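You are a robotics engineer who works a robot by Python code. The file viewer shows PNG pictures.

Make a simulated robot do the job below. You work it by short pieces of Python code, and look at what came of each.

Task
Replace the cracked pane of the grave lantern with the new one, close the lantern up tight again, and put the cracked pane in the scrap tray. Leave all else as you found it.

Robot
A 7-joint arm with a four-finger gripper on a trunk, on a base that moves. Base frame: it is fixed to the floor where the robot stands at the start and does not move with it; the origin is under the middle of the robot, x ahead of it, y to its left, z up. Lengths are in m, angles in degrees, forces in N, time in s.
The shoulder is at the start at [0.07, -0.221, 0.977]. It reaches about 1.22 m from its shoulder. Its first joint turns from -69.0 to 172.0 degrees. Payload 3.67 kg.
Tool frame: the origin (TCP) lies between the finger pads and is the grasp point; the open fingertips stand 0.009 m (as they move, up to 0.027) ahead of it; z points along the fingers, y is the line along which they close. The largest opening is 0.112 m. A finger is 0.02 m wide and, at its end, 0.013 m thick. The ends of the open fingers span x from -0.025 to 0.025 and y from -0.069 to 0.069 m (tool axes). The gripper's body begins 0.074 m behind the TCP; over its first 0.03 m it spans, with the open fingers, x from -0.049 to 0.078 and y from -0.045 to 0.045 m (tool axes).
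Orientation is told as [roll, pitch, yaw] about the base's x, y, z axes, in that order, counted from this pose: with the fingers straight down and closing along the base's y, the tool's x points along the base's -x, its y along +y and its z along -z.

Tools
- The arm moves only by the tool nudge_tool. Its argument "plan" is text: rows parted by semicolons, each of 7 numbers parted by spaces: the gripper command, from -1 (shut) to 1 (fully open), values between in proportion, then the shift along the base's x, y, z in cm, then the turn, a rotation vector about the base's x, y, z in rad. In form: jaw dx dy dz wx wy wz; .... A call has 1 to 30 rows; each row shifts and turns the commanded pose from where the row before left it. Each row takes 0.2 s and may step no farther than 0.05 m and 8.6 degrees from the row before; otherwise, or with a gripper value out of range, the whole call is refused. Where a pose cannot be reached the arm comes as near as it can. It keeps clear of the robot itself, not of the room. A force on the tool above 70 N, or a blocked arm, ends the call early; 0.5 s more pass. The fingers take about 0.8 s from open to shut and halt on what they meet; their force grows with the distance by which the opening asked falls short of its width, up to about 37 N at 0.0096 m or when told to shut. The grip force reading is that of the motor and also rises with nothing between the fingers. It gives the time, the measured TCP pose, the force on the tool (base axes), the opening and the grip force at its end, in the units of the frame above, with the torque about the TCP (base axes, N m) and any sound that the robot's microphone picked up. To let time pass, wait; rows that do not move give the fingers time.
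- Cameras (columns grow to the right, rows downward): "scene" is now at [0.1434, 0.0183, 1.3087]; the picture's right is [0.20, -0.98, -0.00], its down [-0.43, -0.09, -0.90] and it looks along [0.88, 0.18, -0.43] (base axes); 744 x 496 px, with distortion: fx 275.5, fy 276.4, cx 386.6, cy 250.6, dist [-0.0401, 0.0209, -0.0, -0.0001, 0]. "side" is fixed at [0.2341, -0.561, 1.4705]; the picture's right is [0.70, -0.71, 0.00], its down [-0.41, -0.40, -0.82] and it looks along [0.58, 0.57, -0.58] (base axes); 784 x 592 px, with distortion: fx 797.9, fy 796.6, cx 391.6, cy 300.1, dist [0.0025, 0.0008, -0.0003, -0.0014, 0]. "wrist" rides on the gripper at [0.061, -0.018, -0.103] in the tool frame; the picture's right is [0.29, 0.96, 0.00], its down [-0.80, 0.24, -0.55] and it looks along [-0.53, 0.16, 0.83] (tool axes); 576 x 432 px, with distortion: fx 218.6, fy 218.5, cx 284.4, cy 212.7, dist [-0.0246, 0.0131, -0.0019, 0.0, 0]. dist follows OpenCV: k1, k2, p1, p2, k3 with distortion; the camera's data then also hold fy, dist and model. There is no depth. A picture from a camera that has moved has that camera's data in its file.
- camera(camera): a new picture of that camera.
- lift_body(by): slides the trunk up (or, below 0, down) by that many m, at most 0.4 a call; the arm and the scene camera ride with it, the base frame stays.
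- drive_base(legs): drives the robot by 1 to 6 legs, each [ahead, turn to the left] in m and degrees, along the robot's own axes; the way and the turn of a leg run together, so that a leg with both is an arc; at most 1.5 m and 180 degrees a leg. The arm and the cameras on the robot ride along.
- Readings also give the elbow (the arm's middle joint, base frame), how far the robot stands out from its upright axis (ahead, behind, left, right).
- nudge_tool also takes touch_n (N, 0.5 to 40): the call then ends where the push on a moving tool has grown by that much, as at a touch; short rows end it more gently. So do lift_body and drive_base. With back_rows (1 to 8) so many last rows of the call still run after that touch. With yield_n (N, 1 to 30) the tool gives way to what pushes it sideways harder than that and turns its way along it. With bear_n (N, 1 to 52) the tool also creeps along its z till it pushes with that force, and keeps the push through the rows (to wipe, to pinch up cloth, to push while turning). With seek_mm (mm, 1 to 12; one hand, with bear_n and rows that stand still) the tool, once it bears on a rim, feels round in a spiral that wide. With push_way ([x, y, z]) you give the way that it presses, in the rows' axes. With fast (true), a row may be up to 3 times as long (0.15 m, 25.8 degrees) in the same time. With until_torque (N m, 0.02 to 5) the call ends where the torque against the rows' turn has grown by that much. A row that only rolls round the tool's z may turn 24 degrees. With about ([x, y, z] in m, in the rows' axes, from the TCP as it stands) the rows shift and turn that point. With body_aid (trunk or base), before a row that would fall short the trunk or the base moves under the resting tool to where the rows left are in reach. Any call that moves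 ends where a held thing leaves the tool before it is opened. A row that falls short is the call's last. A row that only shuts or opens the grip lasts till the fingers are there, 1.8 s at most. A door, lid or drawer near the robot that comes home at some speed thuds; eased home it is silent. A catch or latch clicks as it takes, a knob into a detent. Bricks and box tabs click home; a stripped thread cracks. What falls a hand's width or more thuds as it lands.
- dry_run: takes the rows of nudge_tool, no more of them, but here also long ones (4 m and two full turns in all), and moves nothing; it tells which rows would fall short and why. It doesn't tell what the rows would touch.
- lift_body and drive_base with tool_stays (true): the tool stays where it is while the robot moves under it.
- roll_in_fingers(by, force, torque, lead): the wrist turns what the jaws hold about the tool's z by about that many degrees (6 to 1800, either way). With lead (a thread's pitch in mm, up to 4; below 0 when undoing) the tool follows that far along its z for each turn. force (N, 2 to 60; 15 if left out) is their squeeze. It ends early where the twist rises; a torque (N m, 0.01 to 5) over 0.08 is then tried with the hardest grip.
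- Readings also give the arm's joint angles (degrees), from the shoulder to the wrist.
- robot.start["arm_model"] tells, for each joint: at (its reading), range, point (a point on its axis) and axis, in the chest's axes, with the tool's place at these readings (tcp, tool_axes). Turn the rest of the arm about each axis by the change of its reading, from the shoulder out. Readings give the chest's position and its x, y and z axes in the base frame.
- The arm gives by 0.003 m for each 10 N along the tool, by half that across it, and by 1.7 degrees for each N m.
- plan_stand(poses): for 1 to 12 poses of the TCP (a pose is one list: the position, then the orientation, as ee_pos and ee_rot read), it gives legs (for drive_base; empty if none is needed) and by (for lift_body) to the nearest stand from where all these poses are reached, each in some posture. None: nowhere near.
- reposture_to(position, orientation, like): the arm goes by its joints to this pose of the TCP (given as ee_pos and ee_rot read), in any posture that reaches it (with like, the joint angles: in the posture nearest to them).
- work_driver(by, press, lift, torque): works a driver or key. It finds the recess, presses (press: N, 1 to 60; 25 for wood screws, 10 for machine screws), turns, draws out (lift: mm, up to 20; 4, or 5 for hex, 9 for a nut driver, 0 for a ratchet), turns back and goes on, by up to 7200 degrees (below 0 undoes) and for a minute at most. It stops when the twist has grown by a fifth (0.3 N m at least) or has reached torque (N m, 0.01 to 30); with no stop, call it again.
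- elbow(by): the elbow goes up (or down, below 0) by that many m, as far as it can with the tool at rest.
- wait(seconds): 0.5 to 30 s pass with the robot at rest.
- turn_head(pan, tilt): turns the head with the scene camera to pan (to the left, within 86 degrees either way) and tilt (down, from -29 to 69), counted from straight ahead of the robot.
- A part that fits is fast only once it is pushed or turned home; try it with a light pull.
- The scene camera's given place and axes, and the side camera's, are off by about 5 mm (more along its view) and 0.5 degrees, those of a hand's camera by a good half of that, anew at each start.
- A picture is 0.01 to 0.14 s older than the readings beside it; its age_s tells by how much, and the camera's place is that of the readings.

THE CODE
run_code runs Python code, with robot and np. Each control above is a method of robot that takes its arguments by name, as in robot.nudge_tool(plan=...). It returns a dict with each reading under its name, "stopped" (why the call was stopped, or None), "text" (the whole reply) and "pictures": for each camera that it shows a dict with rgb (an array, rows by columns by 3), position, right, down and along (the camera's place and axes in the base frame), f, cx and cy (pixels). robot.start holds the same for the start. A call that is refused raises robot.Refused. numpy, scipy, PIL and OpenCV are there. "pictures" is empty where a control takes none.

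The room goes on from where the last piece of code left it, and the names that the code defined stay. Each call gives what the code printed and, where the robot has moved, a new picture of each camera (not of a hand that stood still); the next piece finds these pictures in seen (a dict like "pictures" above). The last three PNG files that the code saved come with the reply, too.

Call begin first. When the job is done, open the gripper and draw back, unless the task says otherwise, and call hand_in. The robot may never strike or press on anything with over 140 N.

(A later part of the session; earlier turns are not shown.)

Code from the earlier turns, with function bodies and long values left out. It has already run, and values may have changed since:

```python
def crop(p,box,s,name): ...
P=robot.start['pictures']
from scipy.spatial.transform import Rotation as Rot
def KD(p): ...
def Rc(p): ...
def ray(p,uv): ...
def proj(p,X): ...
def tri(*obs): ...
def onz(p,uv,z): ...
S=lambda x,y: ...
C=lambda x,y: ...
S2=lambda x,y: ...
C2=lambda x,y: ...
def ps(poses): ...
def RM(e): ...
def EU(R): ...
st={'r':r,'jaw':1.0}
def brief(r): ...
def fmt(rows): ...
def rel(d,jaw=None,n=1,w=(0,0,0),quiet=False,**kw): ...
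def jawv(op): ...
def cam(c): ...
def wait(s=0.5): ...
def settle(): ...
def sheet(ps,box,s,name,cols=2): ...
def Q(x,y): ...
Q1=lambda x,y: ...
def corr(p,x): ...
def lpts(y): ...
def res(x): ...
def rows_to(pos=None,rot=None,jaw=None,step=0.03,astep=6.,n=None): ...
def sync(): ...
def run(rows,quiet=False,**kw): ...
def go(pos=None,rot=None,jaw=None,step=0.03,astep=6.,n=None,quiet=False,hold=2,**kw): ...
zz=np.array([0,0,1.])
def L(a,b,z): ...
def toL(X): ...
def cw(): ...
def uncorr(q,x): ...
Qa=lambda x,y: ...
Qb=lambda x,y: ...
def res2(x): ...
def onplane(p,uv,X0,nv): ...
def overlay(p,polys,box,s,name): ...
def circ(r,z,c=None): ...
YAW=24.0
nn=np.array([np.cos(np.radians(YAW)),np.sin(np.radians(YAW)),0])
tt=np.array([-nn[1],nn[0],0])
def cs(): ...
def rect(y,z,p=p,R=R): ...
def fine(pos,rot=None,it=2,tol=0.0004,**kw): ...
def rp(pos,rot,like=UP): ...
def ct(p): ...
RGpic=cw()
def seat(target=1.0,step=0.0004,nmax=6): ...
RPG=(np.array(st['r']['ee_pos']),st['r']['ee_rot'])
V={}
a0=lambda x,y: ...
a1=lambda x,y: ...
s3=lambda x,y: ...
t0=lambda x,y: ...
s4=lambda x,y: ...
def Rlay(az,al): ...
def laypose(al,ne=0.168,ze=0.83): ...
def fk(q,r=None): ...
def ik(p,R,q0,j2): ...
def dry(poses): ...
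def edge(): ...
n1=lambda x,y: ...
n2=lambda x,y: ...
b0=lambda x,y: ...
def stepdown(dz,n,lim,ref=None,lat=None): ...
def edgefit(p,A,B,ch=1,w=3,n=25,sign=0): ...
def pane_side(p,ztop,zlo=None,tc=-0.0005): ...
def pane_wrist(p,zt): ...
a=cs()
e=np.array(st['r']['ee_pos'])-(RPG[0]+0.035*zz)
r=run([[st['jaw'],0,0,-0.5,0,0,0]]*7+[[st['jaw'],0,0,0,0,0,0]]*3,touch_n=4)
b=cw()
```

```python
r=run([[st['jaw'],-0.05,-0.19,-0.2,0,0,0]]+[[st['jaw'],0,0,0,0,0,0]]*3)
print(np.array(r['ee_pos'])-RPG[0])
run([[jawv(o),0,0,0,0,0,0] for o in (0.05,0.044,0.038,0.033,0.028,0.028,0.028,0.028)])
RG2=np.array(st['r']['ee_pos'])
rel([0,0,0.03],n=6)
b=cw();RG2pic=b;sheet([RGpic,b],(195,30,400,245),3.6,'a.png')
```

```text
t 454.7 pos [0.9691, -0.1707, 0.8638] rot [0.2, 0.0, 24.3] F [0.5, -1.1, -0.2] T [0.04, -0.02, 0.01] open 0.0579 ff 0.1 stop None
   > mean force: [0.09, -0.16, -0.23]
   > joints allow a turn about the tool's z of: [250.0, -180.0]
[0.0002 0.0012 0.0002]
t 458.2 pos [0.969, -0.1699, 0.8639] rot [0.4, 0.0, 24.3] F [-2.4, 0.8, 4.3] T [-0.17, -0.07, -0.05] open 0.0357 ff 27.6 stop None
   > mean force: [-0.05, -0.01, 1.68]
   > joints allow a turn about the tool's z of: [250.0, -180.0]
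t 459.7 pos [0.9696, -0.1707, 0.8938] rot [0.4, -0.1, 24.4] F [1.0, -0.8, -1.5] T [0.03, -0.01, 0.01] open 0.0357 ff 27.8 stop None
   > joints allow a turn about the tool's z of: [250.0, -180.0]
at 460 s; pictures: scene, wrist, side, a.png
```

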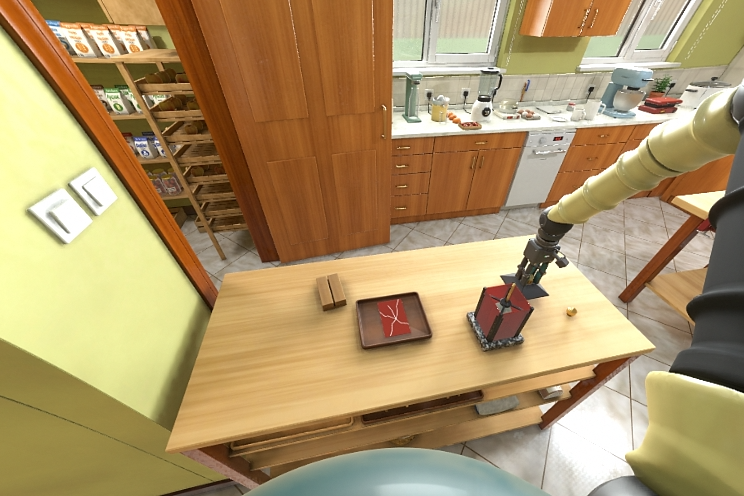

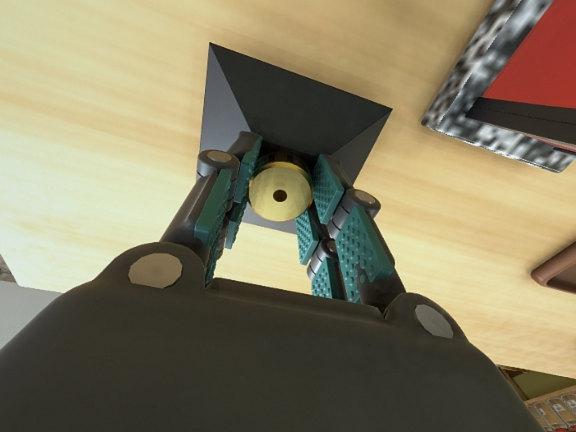

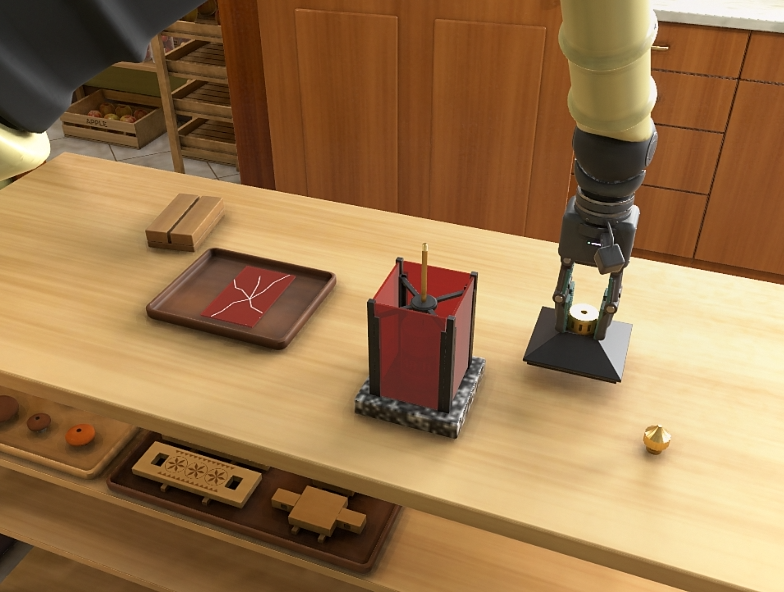

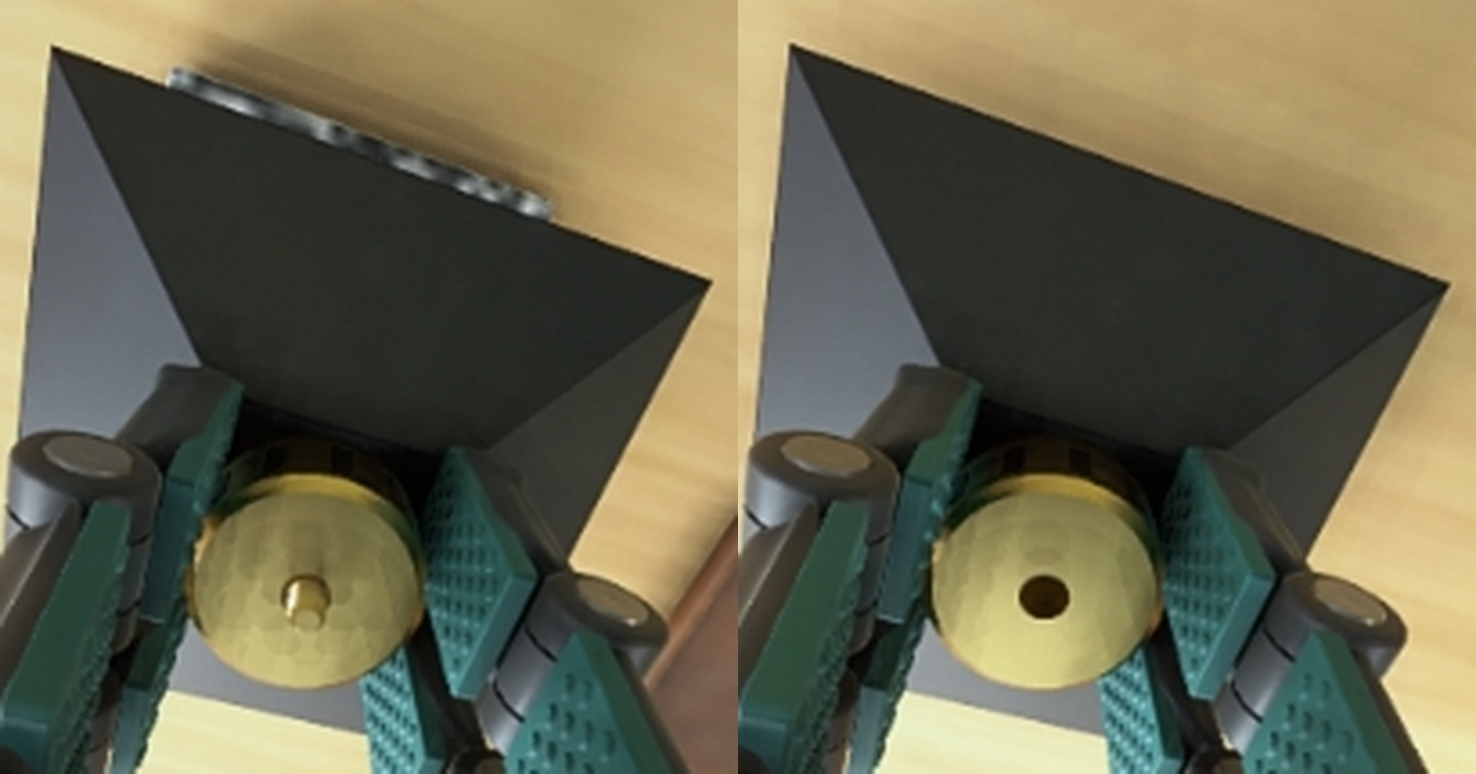

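```python
go(np.array([0.9696,-0.1707,1.13]),quiet=True,hold=0)
T0=np.array([0.7901,-0.0638,0])
rp(T0+1.16*zz,[0.1,-0.1,24.05],like=[163,12,-18,122,-10,-38,-15])
go(T0+1.095*zz,step=0.01)
def servo_down(T0,zend,dz,lim,jaw=None,latlim=5):
    while True:
        r=st['r'];p=np.array(r['ee_pos'])
        if p[2]<zend+0.0006: return True
        e=(T0-p)*np.array([1,1,0]);d=np.clip(0.35*e,-0.0006,0.0006)-min(dz,p[2]-zend)*zz
        r=run([[st['jaw'],*(d*100/2),0,0,0]]*2+[[st['jaw'],0,0,0,0,0,0]]*3,quiet=True)
        print(((np.array(r['ee_pos'])-T0)*1000).round(1),r['ee_rot'],r['mean force'],r['wrist_torque'])
        if r['stopped'] or r['mean force'][2]>lim or np.linalg.norm(r['mean force'][:2])>latlim: return False
ok=servo_down(T0,1.035,0.003,0.0)
a=cs();crop(a,(340,190,510,400),4.5,'b.png')
```

```text
t 463.7 pos [0.7899, -0.0627, 1.1593] rot [-0.1, -0.3, 24.1] F [-0.1, 0.3, -1.5] T [-0.03, -0.01, 0.03] open 0.0357 ff 27.6 stop None
[164.3, 12.8, -19.1, 122.5, -10.3, -38.6, -16.2] [0.4633, -0.1028, 1.7357]
t 465.7 pos [0.7901, -0.0633, 1.0942] rot [0.1, -0.1, 24.3] F [-0.9, -0.2, -0.8] T [0.02, -0.01, -0.01] open 0.0357 ff 27.6 stop None
   > mean force: [-0.11, -0.26, -1.73]
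   > joints allow a turn about the tool's z of: [160.0, -210.0]
[ 5.0000e-01 -9.0000e-01  1.0912e+03] [0.1, -0.1, 24.3] [-0.29, 0.15, -1.79] [0.0, 0.01, 0.0]
[-6.000e-01 -5.000e-01  1.088e+03] [0.1, -0.1, 24.3] [0.19, 0.3, -1.87] [-0.02, -0.01, -0.01]
[1.4000e+00 2.0000e-01 1.0852e+03] [0.1, -0.1, 24.3] [-0.07, 0.08, -1.41] [0.0, 0.01, -0.01]
[-2.000e-01  4.000e-01  1.083e+03] [0.1, -0.1, 24.3] [0.11, -0.27, -1.38] [-0.05, 0.02, 0.03]
[1.0000e+00 6.0000e-01 1.0795e+03] [0.1, -0.1, 24.3] [0.5, 0.04, -1.44] [-0.01, 0.02, 0.01]
[ 0.0000e+00 -2.0000e-01  1.0767e+03] [0.1, -0.1, 24.3] [-0.37, -0.24, -1.42] [-0.03, -0.03, 0.01]
[-4.0000e-01 -9.0000e-01  1.0729e+03] [0.1, -0.1, 24.3] [-0.3, 0.29, -1.58] [-0.03, 0.0, -0.02]
[7.00e-01 8.00e-01 1.07e+03] [0.1, -0.1, 24.3] [-0.26, -0.3, -2.03] [0.02, 0.01, -0.02]
[-1.5000e+00  9.0000e-01  1.0686e+03] [0.1, -0.1, 24.3] [-0.35, -0.26, -1.91] [0.0, -0.02, 0.0]
[-1.2000e+00 -9.0000e-01  1.0641e+03] [0.1, -0.1, 24.3] [-0.06, 0.01, -1.86] [-0.02, -0.01, 0.02]
[2.0000e-01 6.0000e-01 1.0616e+03] [0.1, -0.1, 24.3] [0.06, 0.27, -1.77] [0.0, 0.0, 0.0]
[-9.0000e-01 -8.0000e-01  1.0583e+03] [0.1, -0.1, 24.3] [-0.06, -0.09, -1.99] [0.01, 0.02, -0.01]
[ 0.0000e+00 -1.0000e-01  1.0559e+03] [0.1, -0.1, 24.3] [-0.53, -0.07, -1.65] [-0.04, -0.02, 0.01]
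[ 3.0000e-01 -6.0000e-01  1.0512e+03] [0.0, -0.1, 24.3] [-1.28, -0.79, -1.81] [-0.01, 0.01, 0.04]
[8.0000e-01 2.0000e-01 1.0512e+03] [0.1, 0.0, 24.3] [-1.29, -0.53, -1.86] [-0.03, 0.02, -0.04]
[5.0000e-01 7.0000e-01 1.0466e+03] [0.1, 0.0, 24.3] [-1.23, -0.65, -1.39] [-0.03, 0.08, -0.01]
[   1.3    0.  1045. ] [0.1, -0.1, 24.3] [-1.0, -0.34, -1.58] [-0.07, 0.02, -0.02]
[-6.0000e-01  4.0000e-01  1.0412e+03] [0.1, -0.1, 24.3] [-0.13, -0.11, -1.41] [0.0, -0.02, -0.03]
[4.0000e-01 1.2000e+00 1.0364e+03] [0.1, -0.1, 24.3] [0.1, -0.08, -1.69] [0.01, 0.02, 0.01]
[6.0000e-01 4.0000e-01 1.0358e+03] [0.1, -0.1, 24.3] [0.16, -0.08, -1.56] [-0.01, -0.03, -0.02]
[6.0000e-01 3.0000e-01 1.0358e+03] [0.1, -0.1, 24.3] [-0.1, -0.22, -1.67] [-0.01, 0.0, 0.01]
[-6.0000e-01 -1.1000e+00  1.0348e+03] [0.1, -0.1, 24.3] [-0.28, 0.38, -1.87] [0.05, 0.01, 0.03]
at 490 s; pictures: scene, wrist, side, b.png
```

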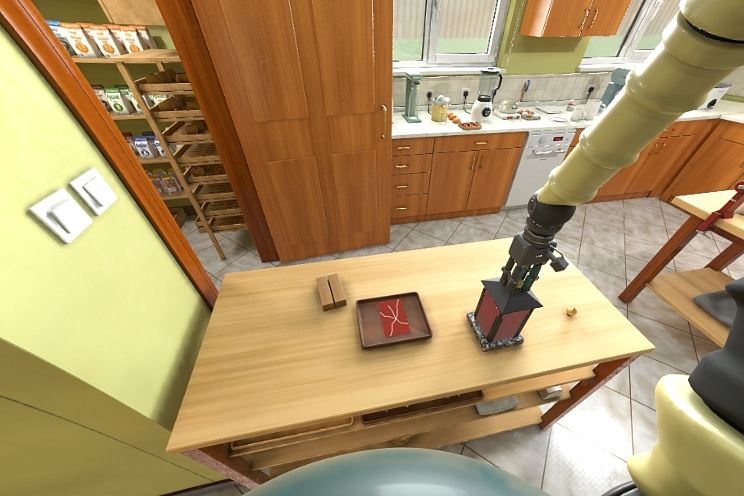

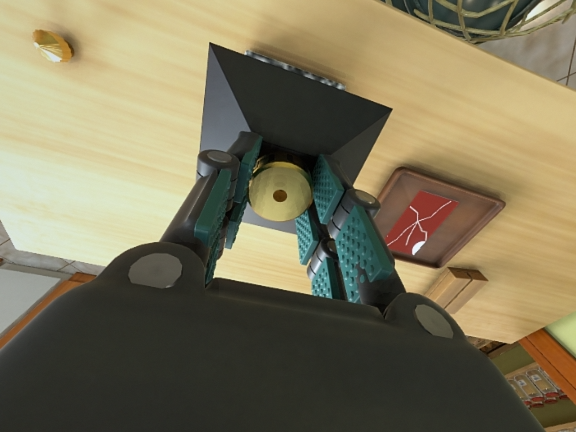

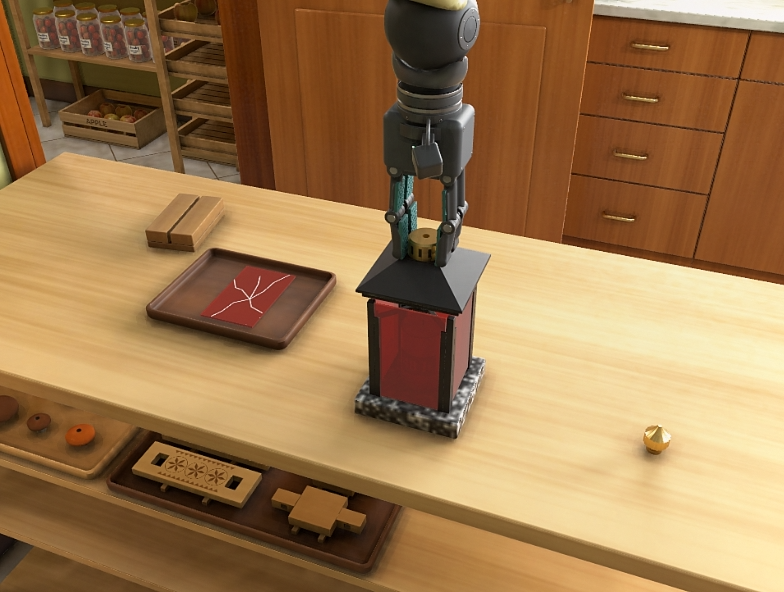

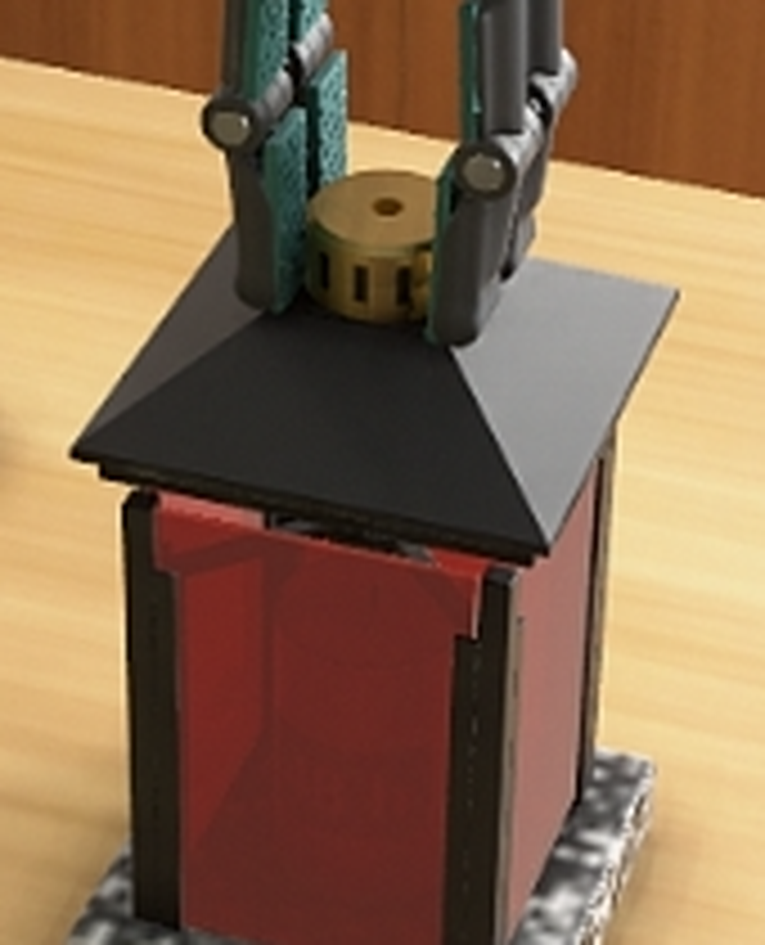

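```python
T0=np.array([0.7897,-0.0640,0])
ok=servo_down(T0,1.0195,0.002,0.5)
if ok: stepdown(0.0008,6,1.0)
a=cs();sheet([P['side'],a],(345,235,505,345),4.5,'b.png')
b=cw();sheet([RGpic,b],(195,30,400,245),3.6,'a.png')
```

```text
[8.0000e-01 2.0000e-01 1.0316e+03] [0.1, -0.1, 24.3] [0.02, 0.2, -1.57] [-0.02, 0.01, -0.02]
[-9.0000e-01 -3.0000e-01  1.0301e+03] [0.1, -0.1, 24.3] [-0.07, 0.12, -1.66] [0.02, 0.05, 0.03]
[6.0000e-01 6.0000e-01 1.0294e+03] [0.1, -0.1, 24.3] [0.1, -0.12, -1.49] [-0.02, 0.0, -0.04]
[1.1000e+00 1.0000e-01 1.0272e+03] [0.1, -0.1, 24.3] [0.27, -0.06, -1.38] [0.01, 0.0, -0.02]
[-6.0000e-01  1.0000e-01  1.0239e+03] [0.1, -0.1, 24.3] [-0.08, -0.13, -1.79] [0.0, 0.03, -0.01]
[-8.0000e-01 -5.0000e-01  1.0209e+03] [0.1, -0.1, 24.3] [-0.11, 0.07, -1.64] [0.0, 0.0, -0.01]
[0.0000e+00 1.0000e-01 1.0213e+03] [0.1, -0.1, 24.3] [0.1, -0.02, -1.46] [0.0, -0.01, -0.03]
[ 7.0000e-01 -2.0000e-01  1.0205e+03] [0.1, -0.1, 24.3] [0.01, -0.09, -1.69] [-0.01, -0.02, -0.02]
[ 9.0000e-01 -5.0000e-01  1.0181e+03] [0.1, -0.1, 24.3] [-0.16, -0.12, -1.34] [-0.01, 0.01, 0.02]
[ 5.0000e-04 -8.0000e-04  1.0181e+00] [0.06, 0.05, -1.82] [0.01, -0.01, -0.03] 27.5
[-6.0000e-04  1.0000e-04  1.0182e+00] [0.62, -0.97, 0.99] [0.11, 0.06, -0.04] 28.2
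[-6.0000e-04  1.0000e-04  1.0182e+00] [0.62, -0.35, 1.13] [0.09, 0.09, -0.01] 27.2
at 503 s; pictures: scene, wrist, side, b.png, a.png
```

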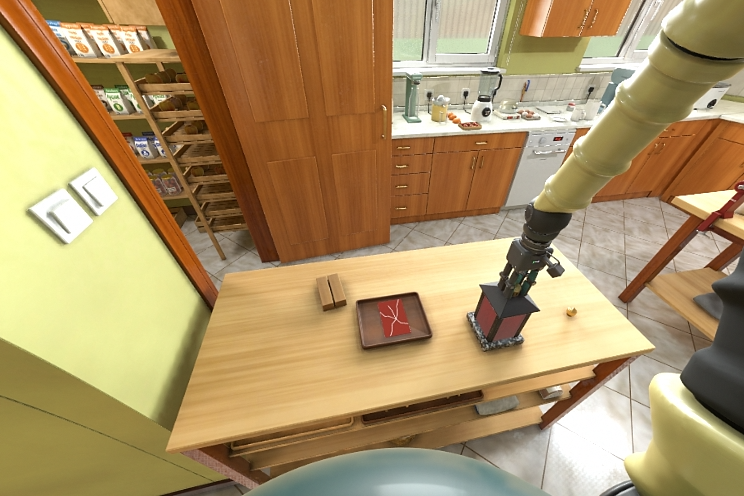

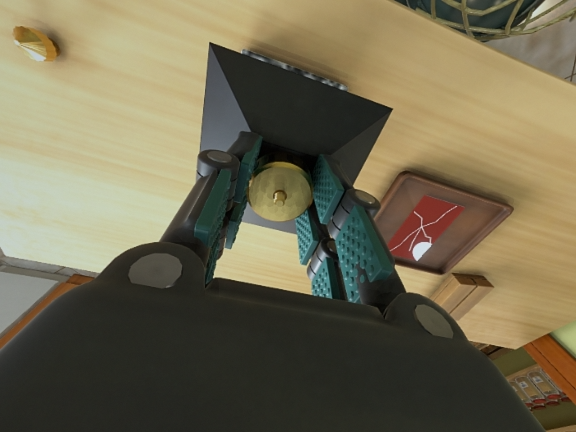

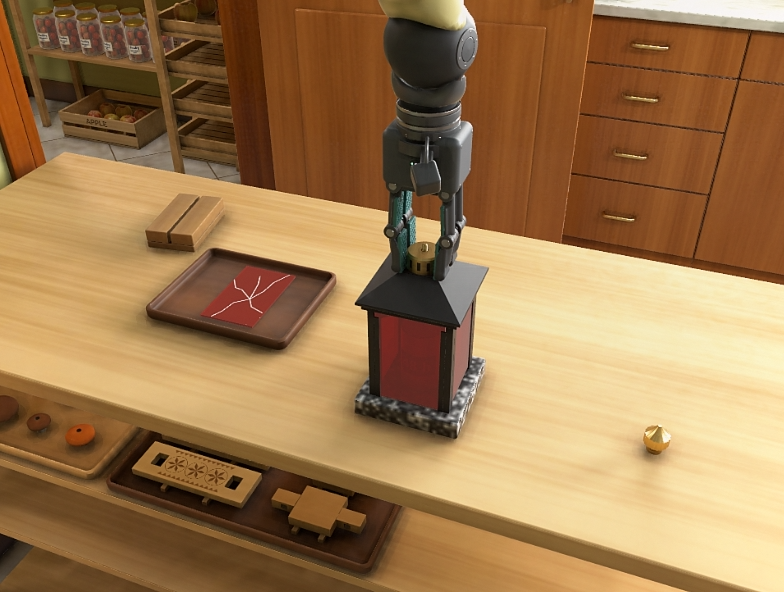

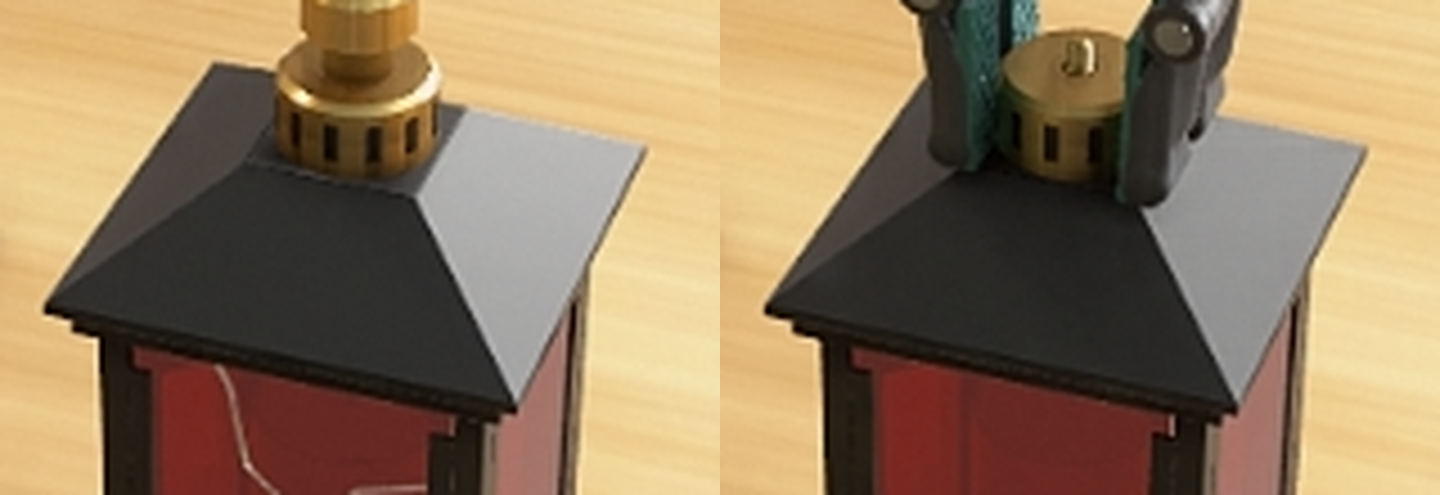

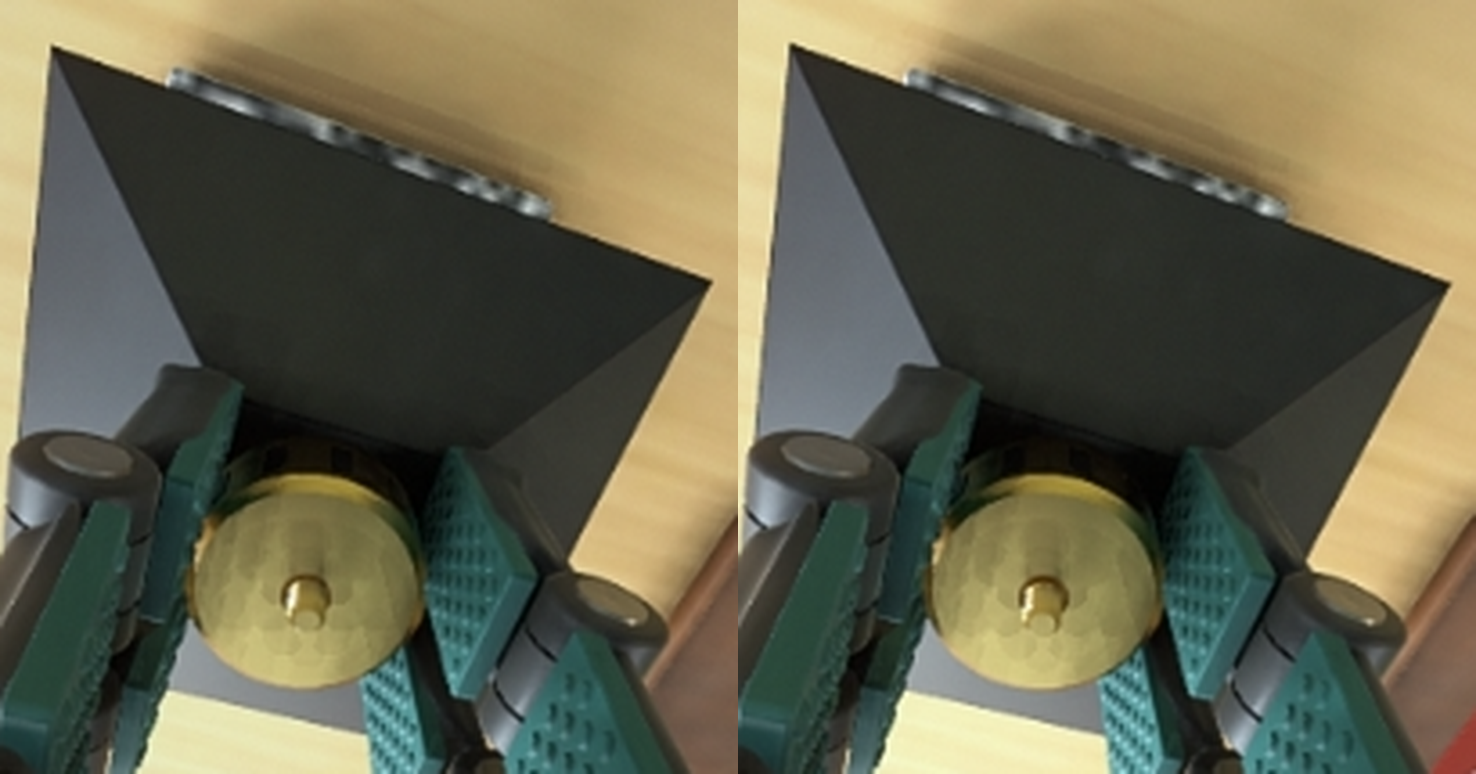

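```python
run([[st['jaw'],0,0,0.06,0,0,0]]+[[jawv(o),0,0,0,0,0,0] for o in (0.033,0.038,0.044,0.05,0.056,0.056)],quiet=True)
rel([0,0,0.06],n=8,quiet=True)
sync()
K0=np.array([0.9040,-0.3215,0])
go(T0+1.12*zz,quiet=True,hold=0)
go(K0+1.08*zz,[0,0,YAW],jaw=jawv(0.045),quiet=True,hold=0)
go(K0+0.875*zz); print(st['r']['joint angles'],st['r']['elbow'])
b=cw();crop(b,(230,110,330,230),8,'a.png')
print(proj(b,K0+0.8335*zz))
```

```text
t 512.6 pos [0.904, -0.3215, 0.873] rot [0.1, 0.1, 23.7] F [0.0, -0.3, 0.6] T [0.0, 0.02, -0.01] open 0.0444 ff 0.1 stop None
   > mean force: [0.19, 0.36, -0.41]
   > joints allow a turn about the tool's z of: [270.0, -170.0]
[136.4, 42.0, -24.5, 96.8, -19.5, -27.7, -31.1] [0.6583, -0.2795, 1.505]
[[281.07930901 174.09311855]]
at 513 s; pictures: scene, wrist, side, a.png
```

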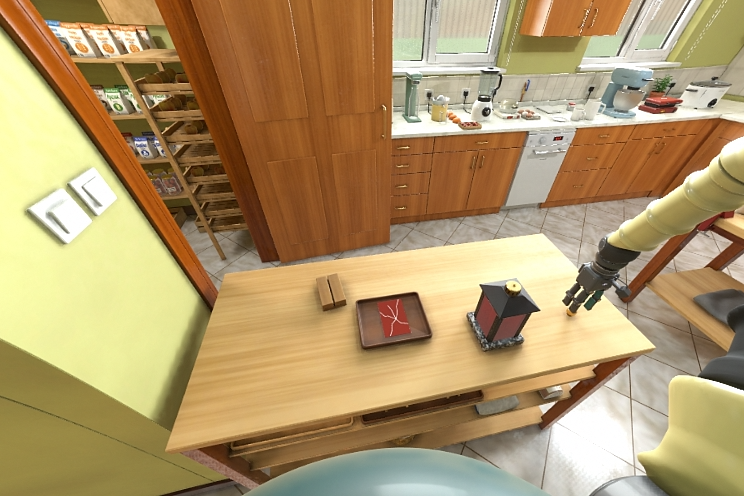

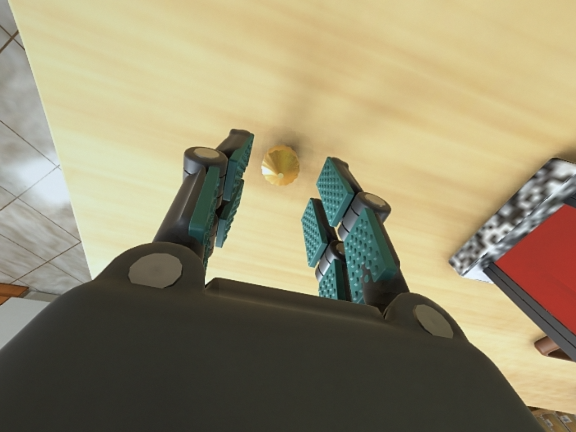

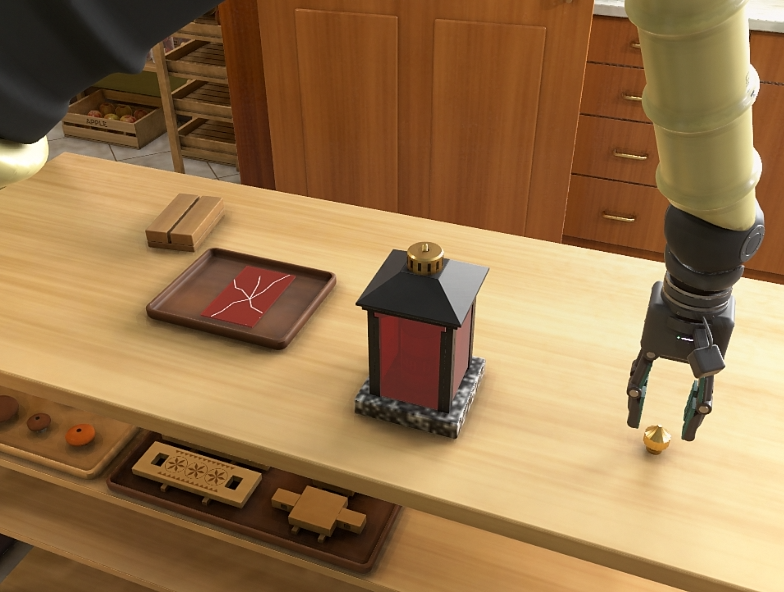

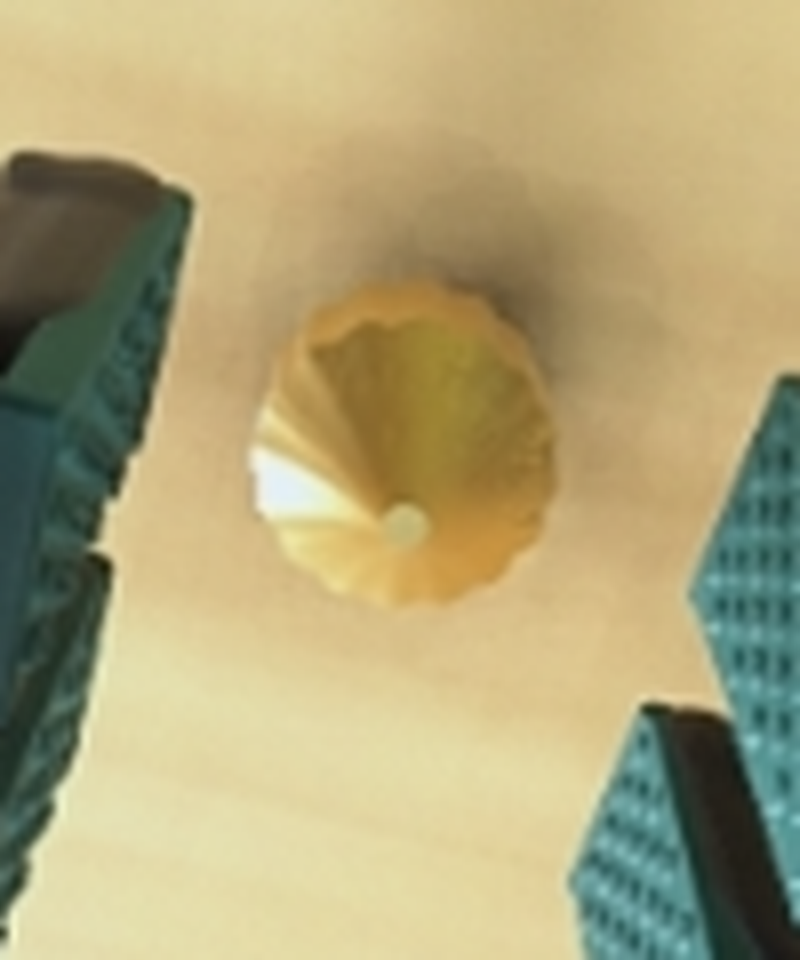

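```python
print(onz(b,(280.1,175.1),0.8335))
cur=np.array(st['r']['ee_pos'])
d=np.array([0.9046,-0.3218,0.830])-cur
run([[st['jaw'],*(d*100/8),0,0,0]]*8+[[st['jaw'],0,0,0,0,0,0]]*3)
b=cw();crop(b,(230,140,330,250),8,'a.png')
ez=st['r']['ee_pos'][2]-0.8335
print(proj(ct(b),[0,0,ez]))
```

```text
[ 0.905  -0.3215  0.8335]
t 514.8 pos [0.9045, -0.3209, 0.8337] rot [0.1, 0.1, 23.7] F [-0.1, -0.1, -0.7] T [-0.04, -0.01, 0.01] open 0.0444 ff 0.1 stop None
   > mean force: [0.24, 0.12, 0.36]
   > joints allow a turn about the tool's z of: [270.0, -170.0]
[[279.31052153 206.00078033]]
at 515 s; pictures: scene, wrist, side, a.png
```

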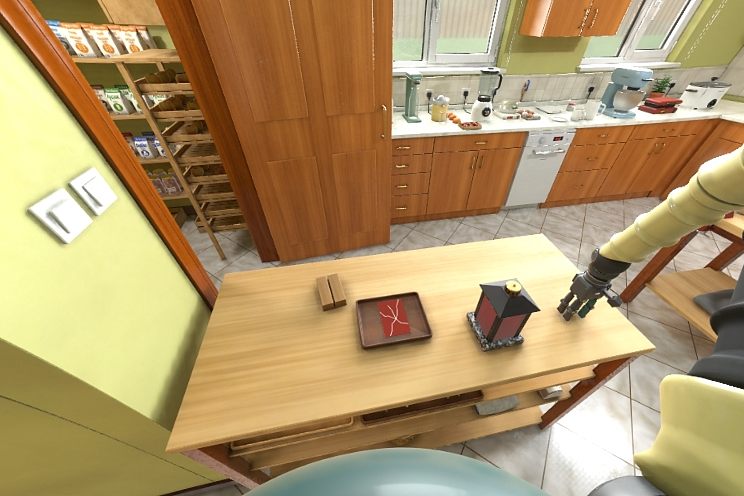

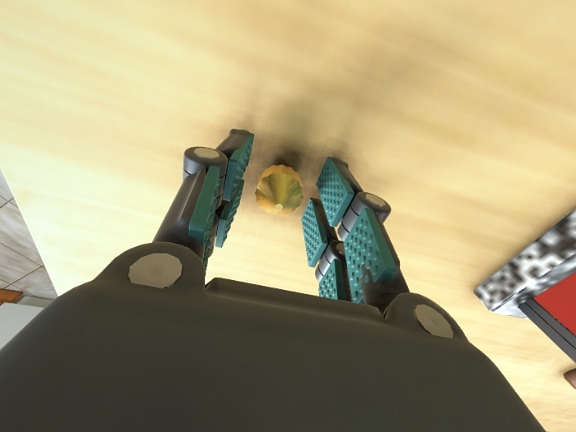

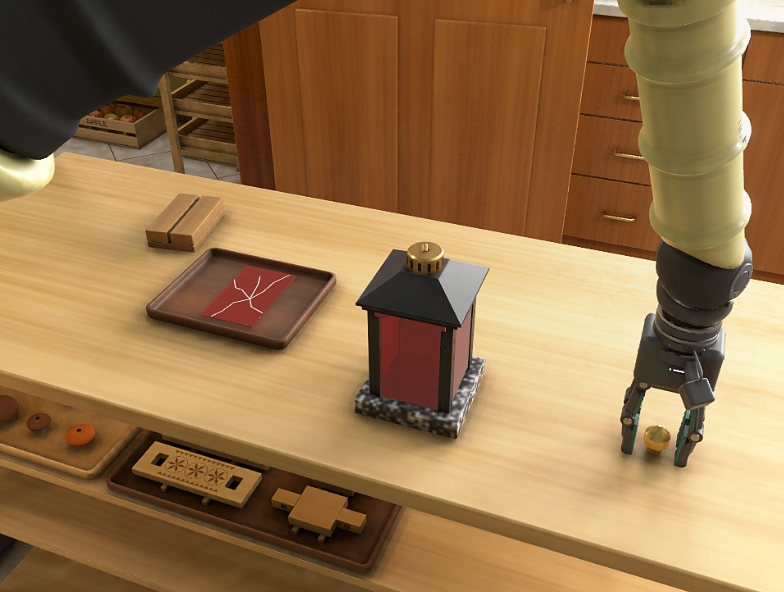

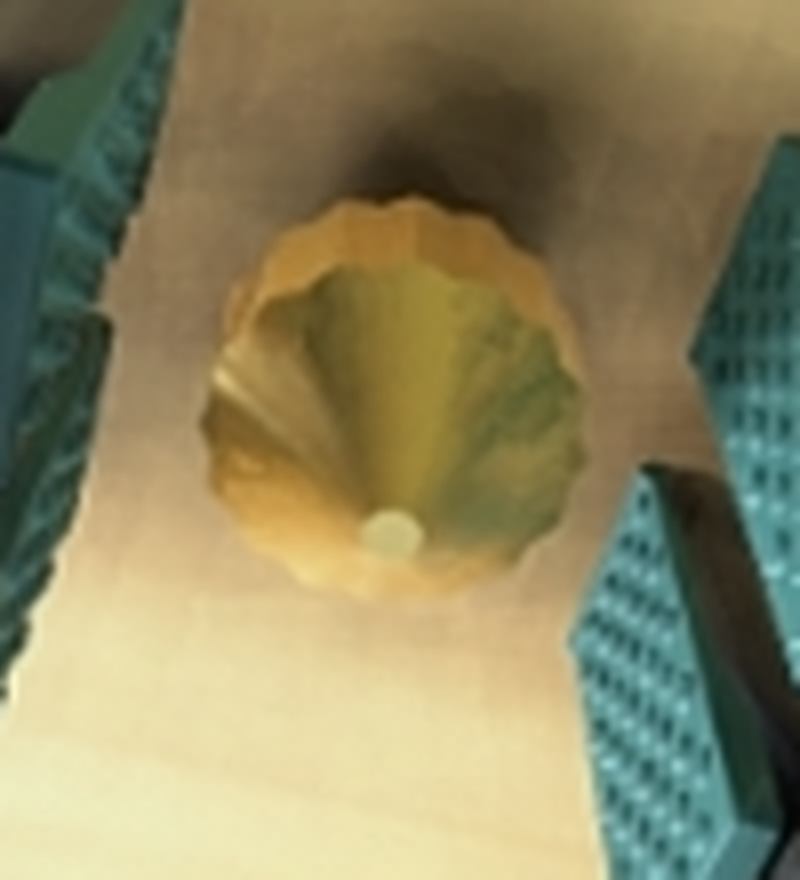

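```python
run([[st['jaw'],0.02,-0.04,-0.3,0,0,0]]+[[st['jaw'],0,0,0,0,0,0]]*2)
run([[jawv(o),0,0,0,0,0,0] for o in (0.038,0.033,0.029,0.024,0.017,0.017,0.017,0.017)])
KZ=st['r']['ee_pos'][2]-0.795;print('knob bottom below TCP',KZ)
rel([0,0,0.03],n=6,quiet=True)
go(K0+1.10*zz,quiet=True,hold=0)
rp(T0+1.13*zz,[0,0,48],like=[163,12,-18,122,-10,-38,-40])
go(T0+(1.0144+KZ+0.008)*zz,step=0.01)
a=cs();crop(a,(385,190,465,290),9,'b.png')
b=cw();crop(b,(230,140,330,250),8,'a.png')
```

```text
t 515.5 pos [0.9046, -0.3226, 0.8295] rot [0.1, 0.1, 23.7] F [0.0, 0.3, -0.3] T [-0.04, 0.01, 0.04] open 0.0444 ff 0.1 stop None
   > mean force: [-0.04, -0.11, -0.24]
   > joints allow a turn about the tool's z of: [270.0, -170.0]
t 518.1 pos [0.9033, -0.3216, 0.829] rot [0.0, 0.3, 23.8] F [0.7, 0.8, 0.2] T [0.0, 0.0, -0.04] open 0.0257 ff 25.9 stop None
   > mean force: [0.0, -0.14, -0.12]
   > joints allow a turn about the tool's z of: [270.0, -170.0]
knob bottom below TCP 0.03399999999999992
t 524.2 pos [0.789, -0.0644, 1.1298] rot [-0.1, -0.1, 47.8] F [0.0, -0.3, 0.3] T [-0.01, 0.0, -0.02] open 0.0257 ff 26.5 stop None
[161.0, 11.7, -19.9, 123.4, -7.1, -34.9, -42.6] [0.4825, -0.0835, 1.7258]
t 526.5 pos [0.7894, -0.0637, 1.0562] rot [-0.1, -0.1, 47.8] F [0.0, -0.3, -0.4] T [-0.01, 0.0, -0.03] open 0.0257 ff 26.2 stop None
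   > mean force: [0.07, 0.17, -0.64]
   > joints allow a turn about the tool's z of: [180.0, -180.0]
at 527 s; pictures: scene, wrist, side, b.png, a.png
```

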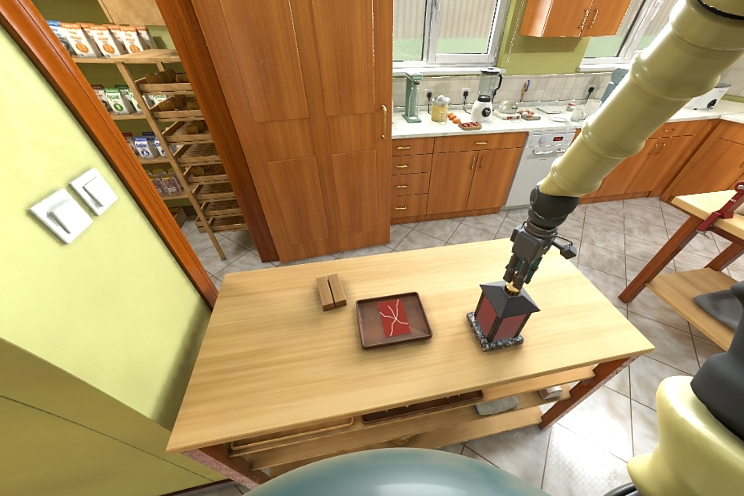

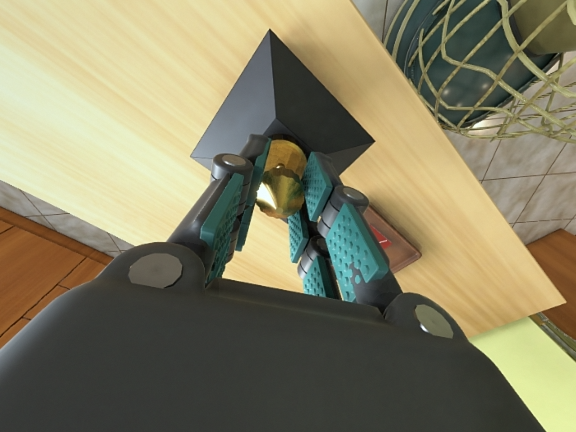

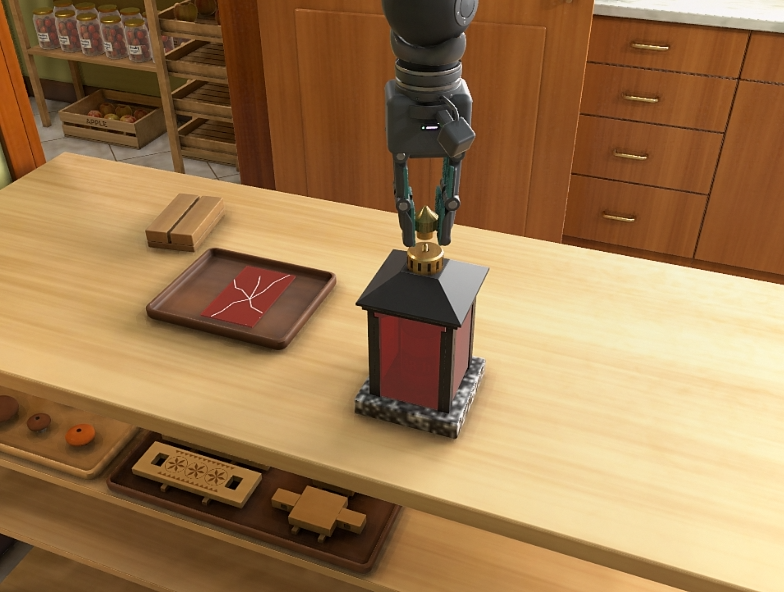

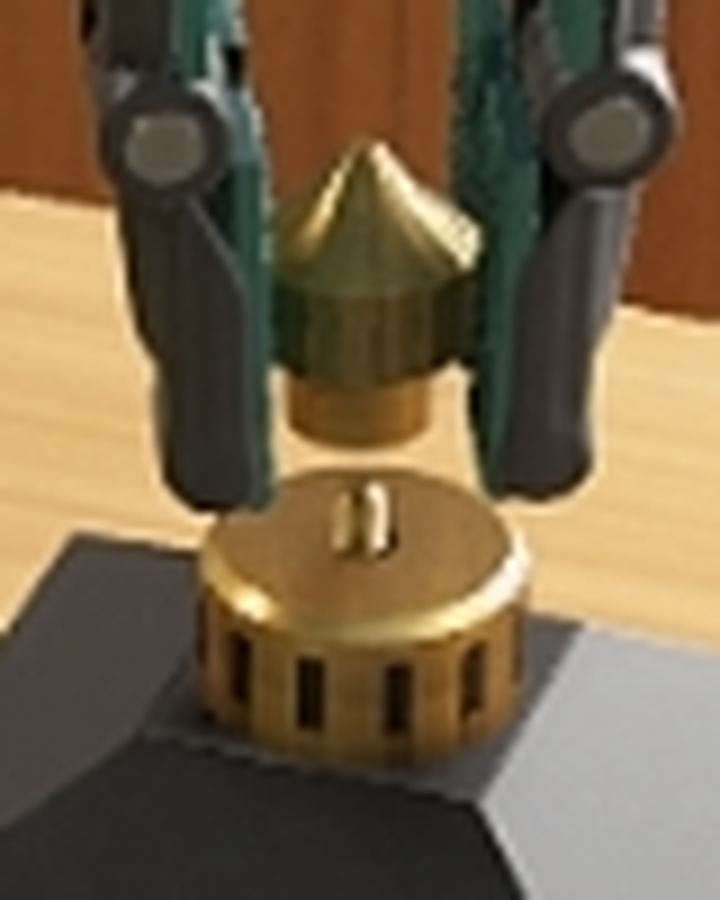

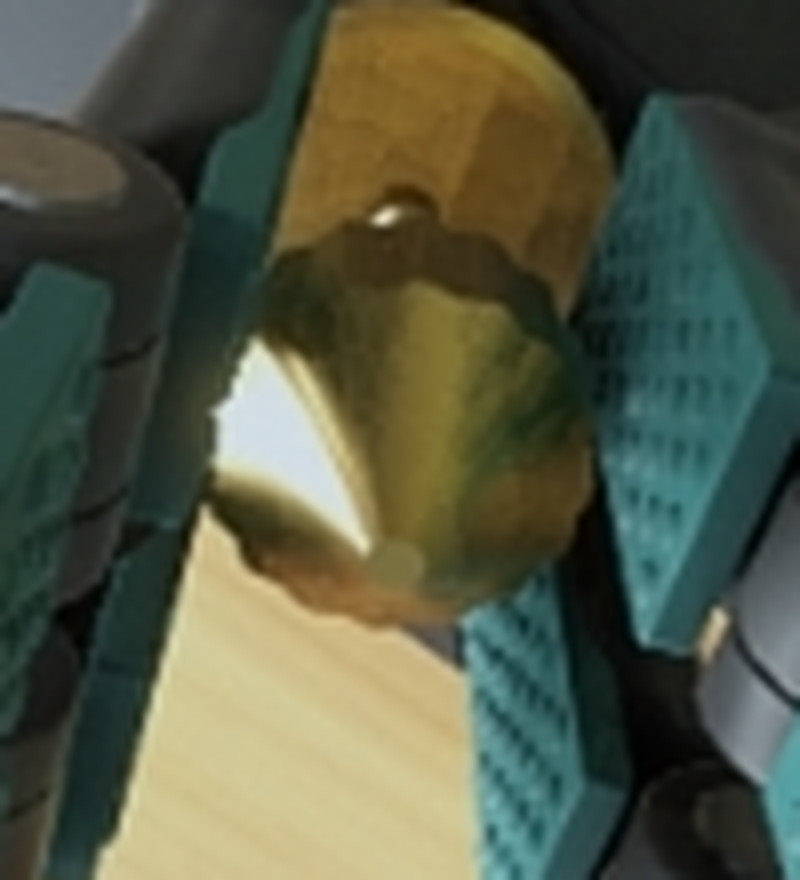

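```python
T1=np.array([0.7896,-0.0638,0])
ok=servo_down(T1,1.040,0.0012,1.5)
a=cs();crop(a,(385,190,465,290),9,'b.png')
```

```text
[-7.0000e-01  6.0000e-01  1.0551e+03] [-0.1, -0.1, 47.8] [0.2, 0.27, -1.15] [0.0, -0.01, 0.01]
[-2.0000e-01  8.0000e-01  1.0542e+03] [-0.1, -0.1, 47.8] [-0.18, 0.08, -0.52] [0.02, -0.03, 0.02]
[3.0000e-01 3.0000e-01 1.0528e+03] [-0.1, -0.1, 47.8] [-0.3, 0.22, -0.32] [0.0, 0.02, -0.01]
[-4.000e-01  1.100e+00  1.052e+03] [-0.1, -0.1, 47.8] [0.25, 0.1, -0.53] [0.01, 0.0, 0.02]
[ 8.0000e-01 -8.0000e-01  1.0521e+03] [-0.1, -0.1, 47.8] [-0.27, 0.13, -0.79] [-0.01, 0.04, 0.01]
[ 7.0000e-01 -8.0000e-01  1.0489e+03] [-0.1, -0.1, 47.8] [-0.09, 0.15, -1.01] [-0.01, -0.02, 0.03]
[-1.0000e+00  5.0000e-01  1.0486e+03] [-0.1, -0.1, 47.8] [0.09, -0.02, -0.65] [0.0, 0.01, 0.01]
[-1.0000e-01 -1.0000e-01  1.0462e+03] [-0.1, -0.1, 47.8] [0.17, -0.18, -0.8] [0.01, 0.0, -0.03]
[ 3.0000e-01 -5.0000e-01  1.0457e+03] [-0.1, -0.1, 47.8] [-0.17, 0.05, -0.56] [0.0, -0.01, -0.01]
[2.0000e-01 3.0000e-01 1.0458e+03] [-0.1, -0.1, 47.8] [-0.51, 0.25, -0.11] [0.01, 0.02, 0.03]
[8.0000e-01 1.0000e-01 1.0438e+03] [0.0, -0.1, 47.8] [-0.38, 1.53, -1.51] [0.03, 0.01, 0.0]
[8.0000e-01 1.0000e-01 1.0438e+03] [0.0, -0.1, 47.8] [1.35, 2.31, 0.76] [0.08, 0.02, -0.01]
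[8.0000e-01 1.0000e-01 1.0438e+03] [0.0, -0.1, 47.8] [1.41, 1.93, 3.77] [0.04, 0.09, 0.03]
at 541 s; pictures: scene, wrist, side, b.png
```

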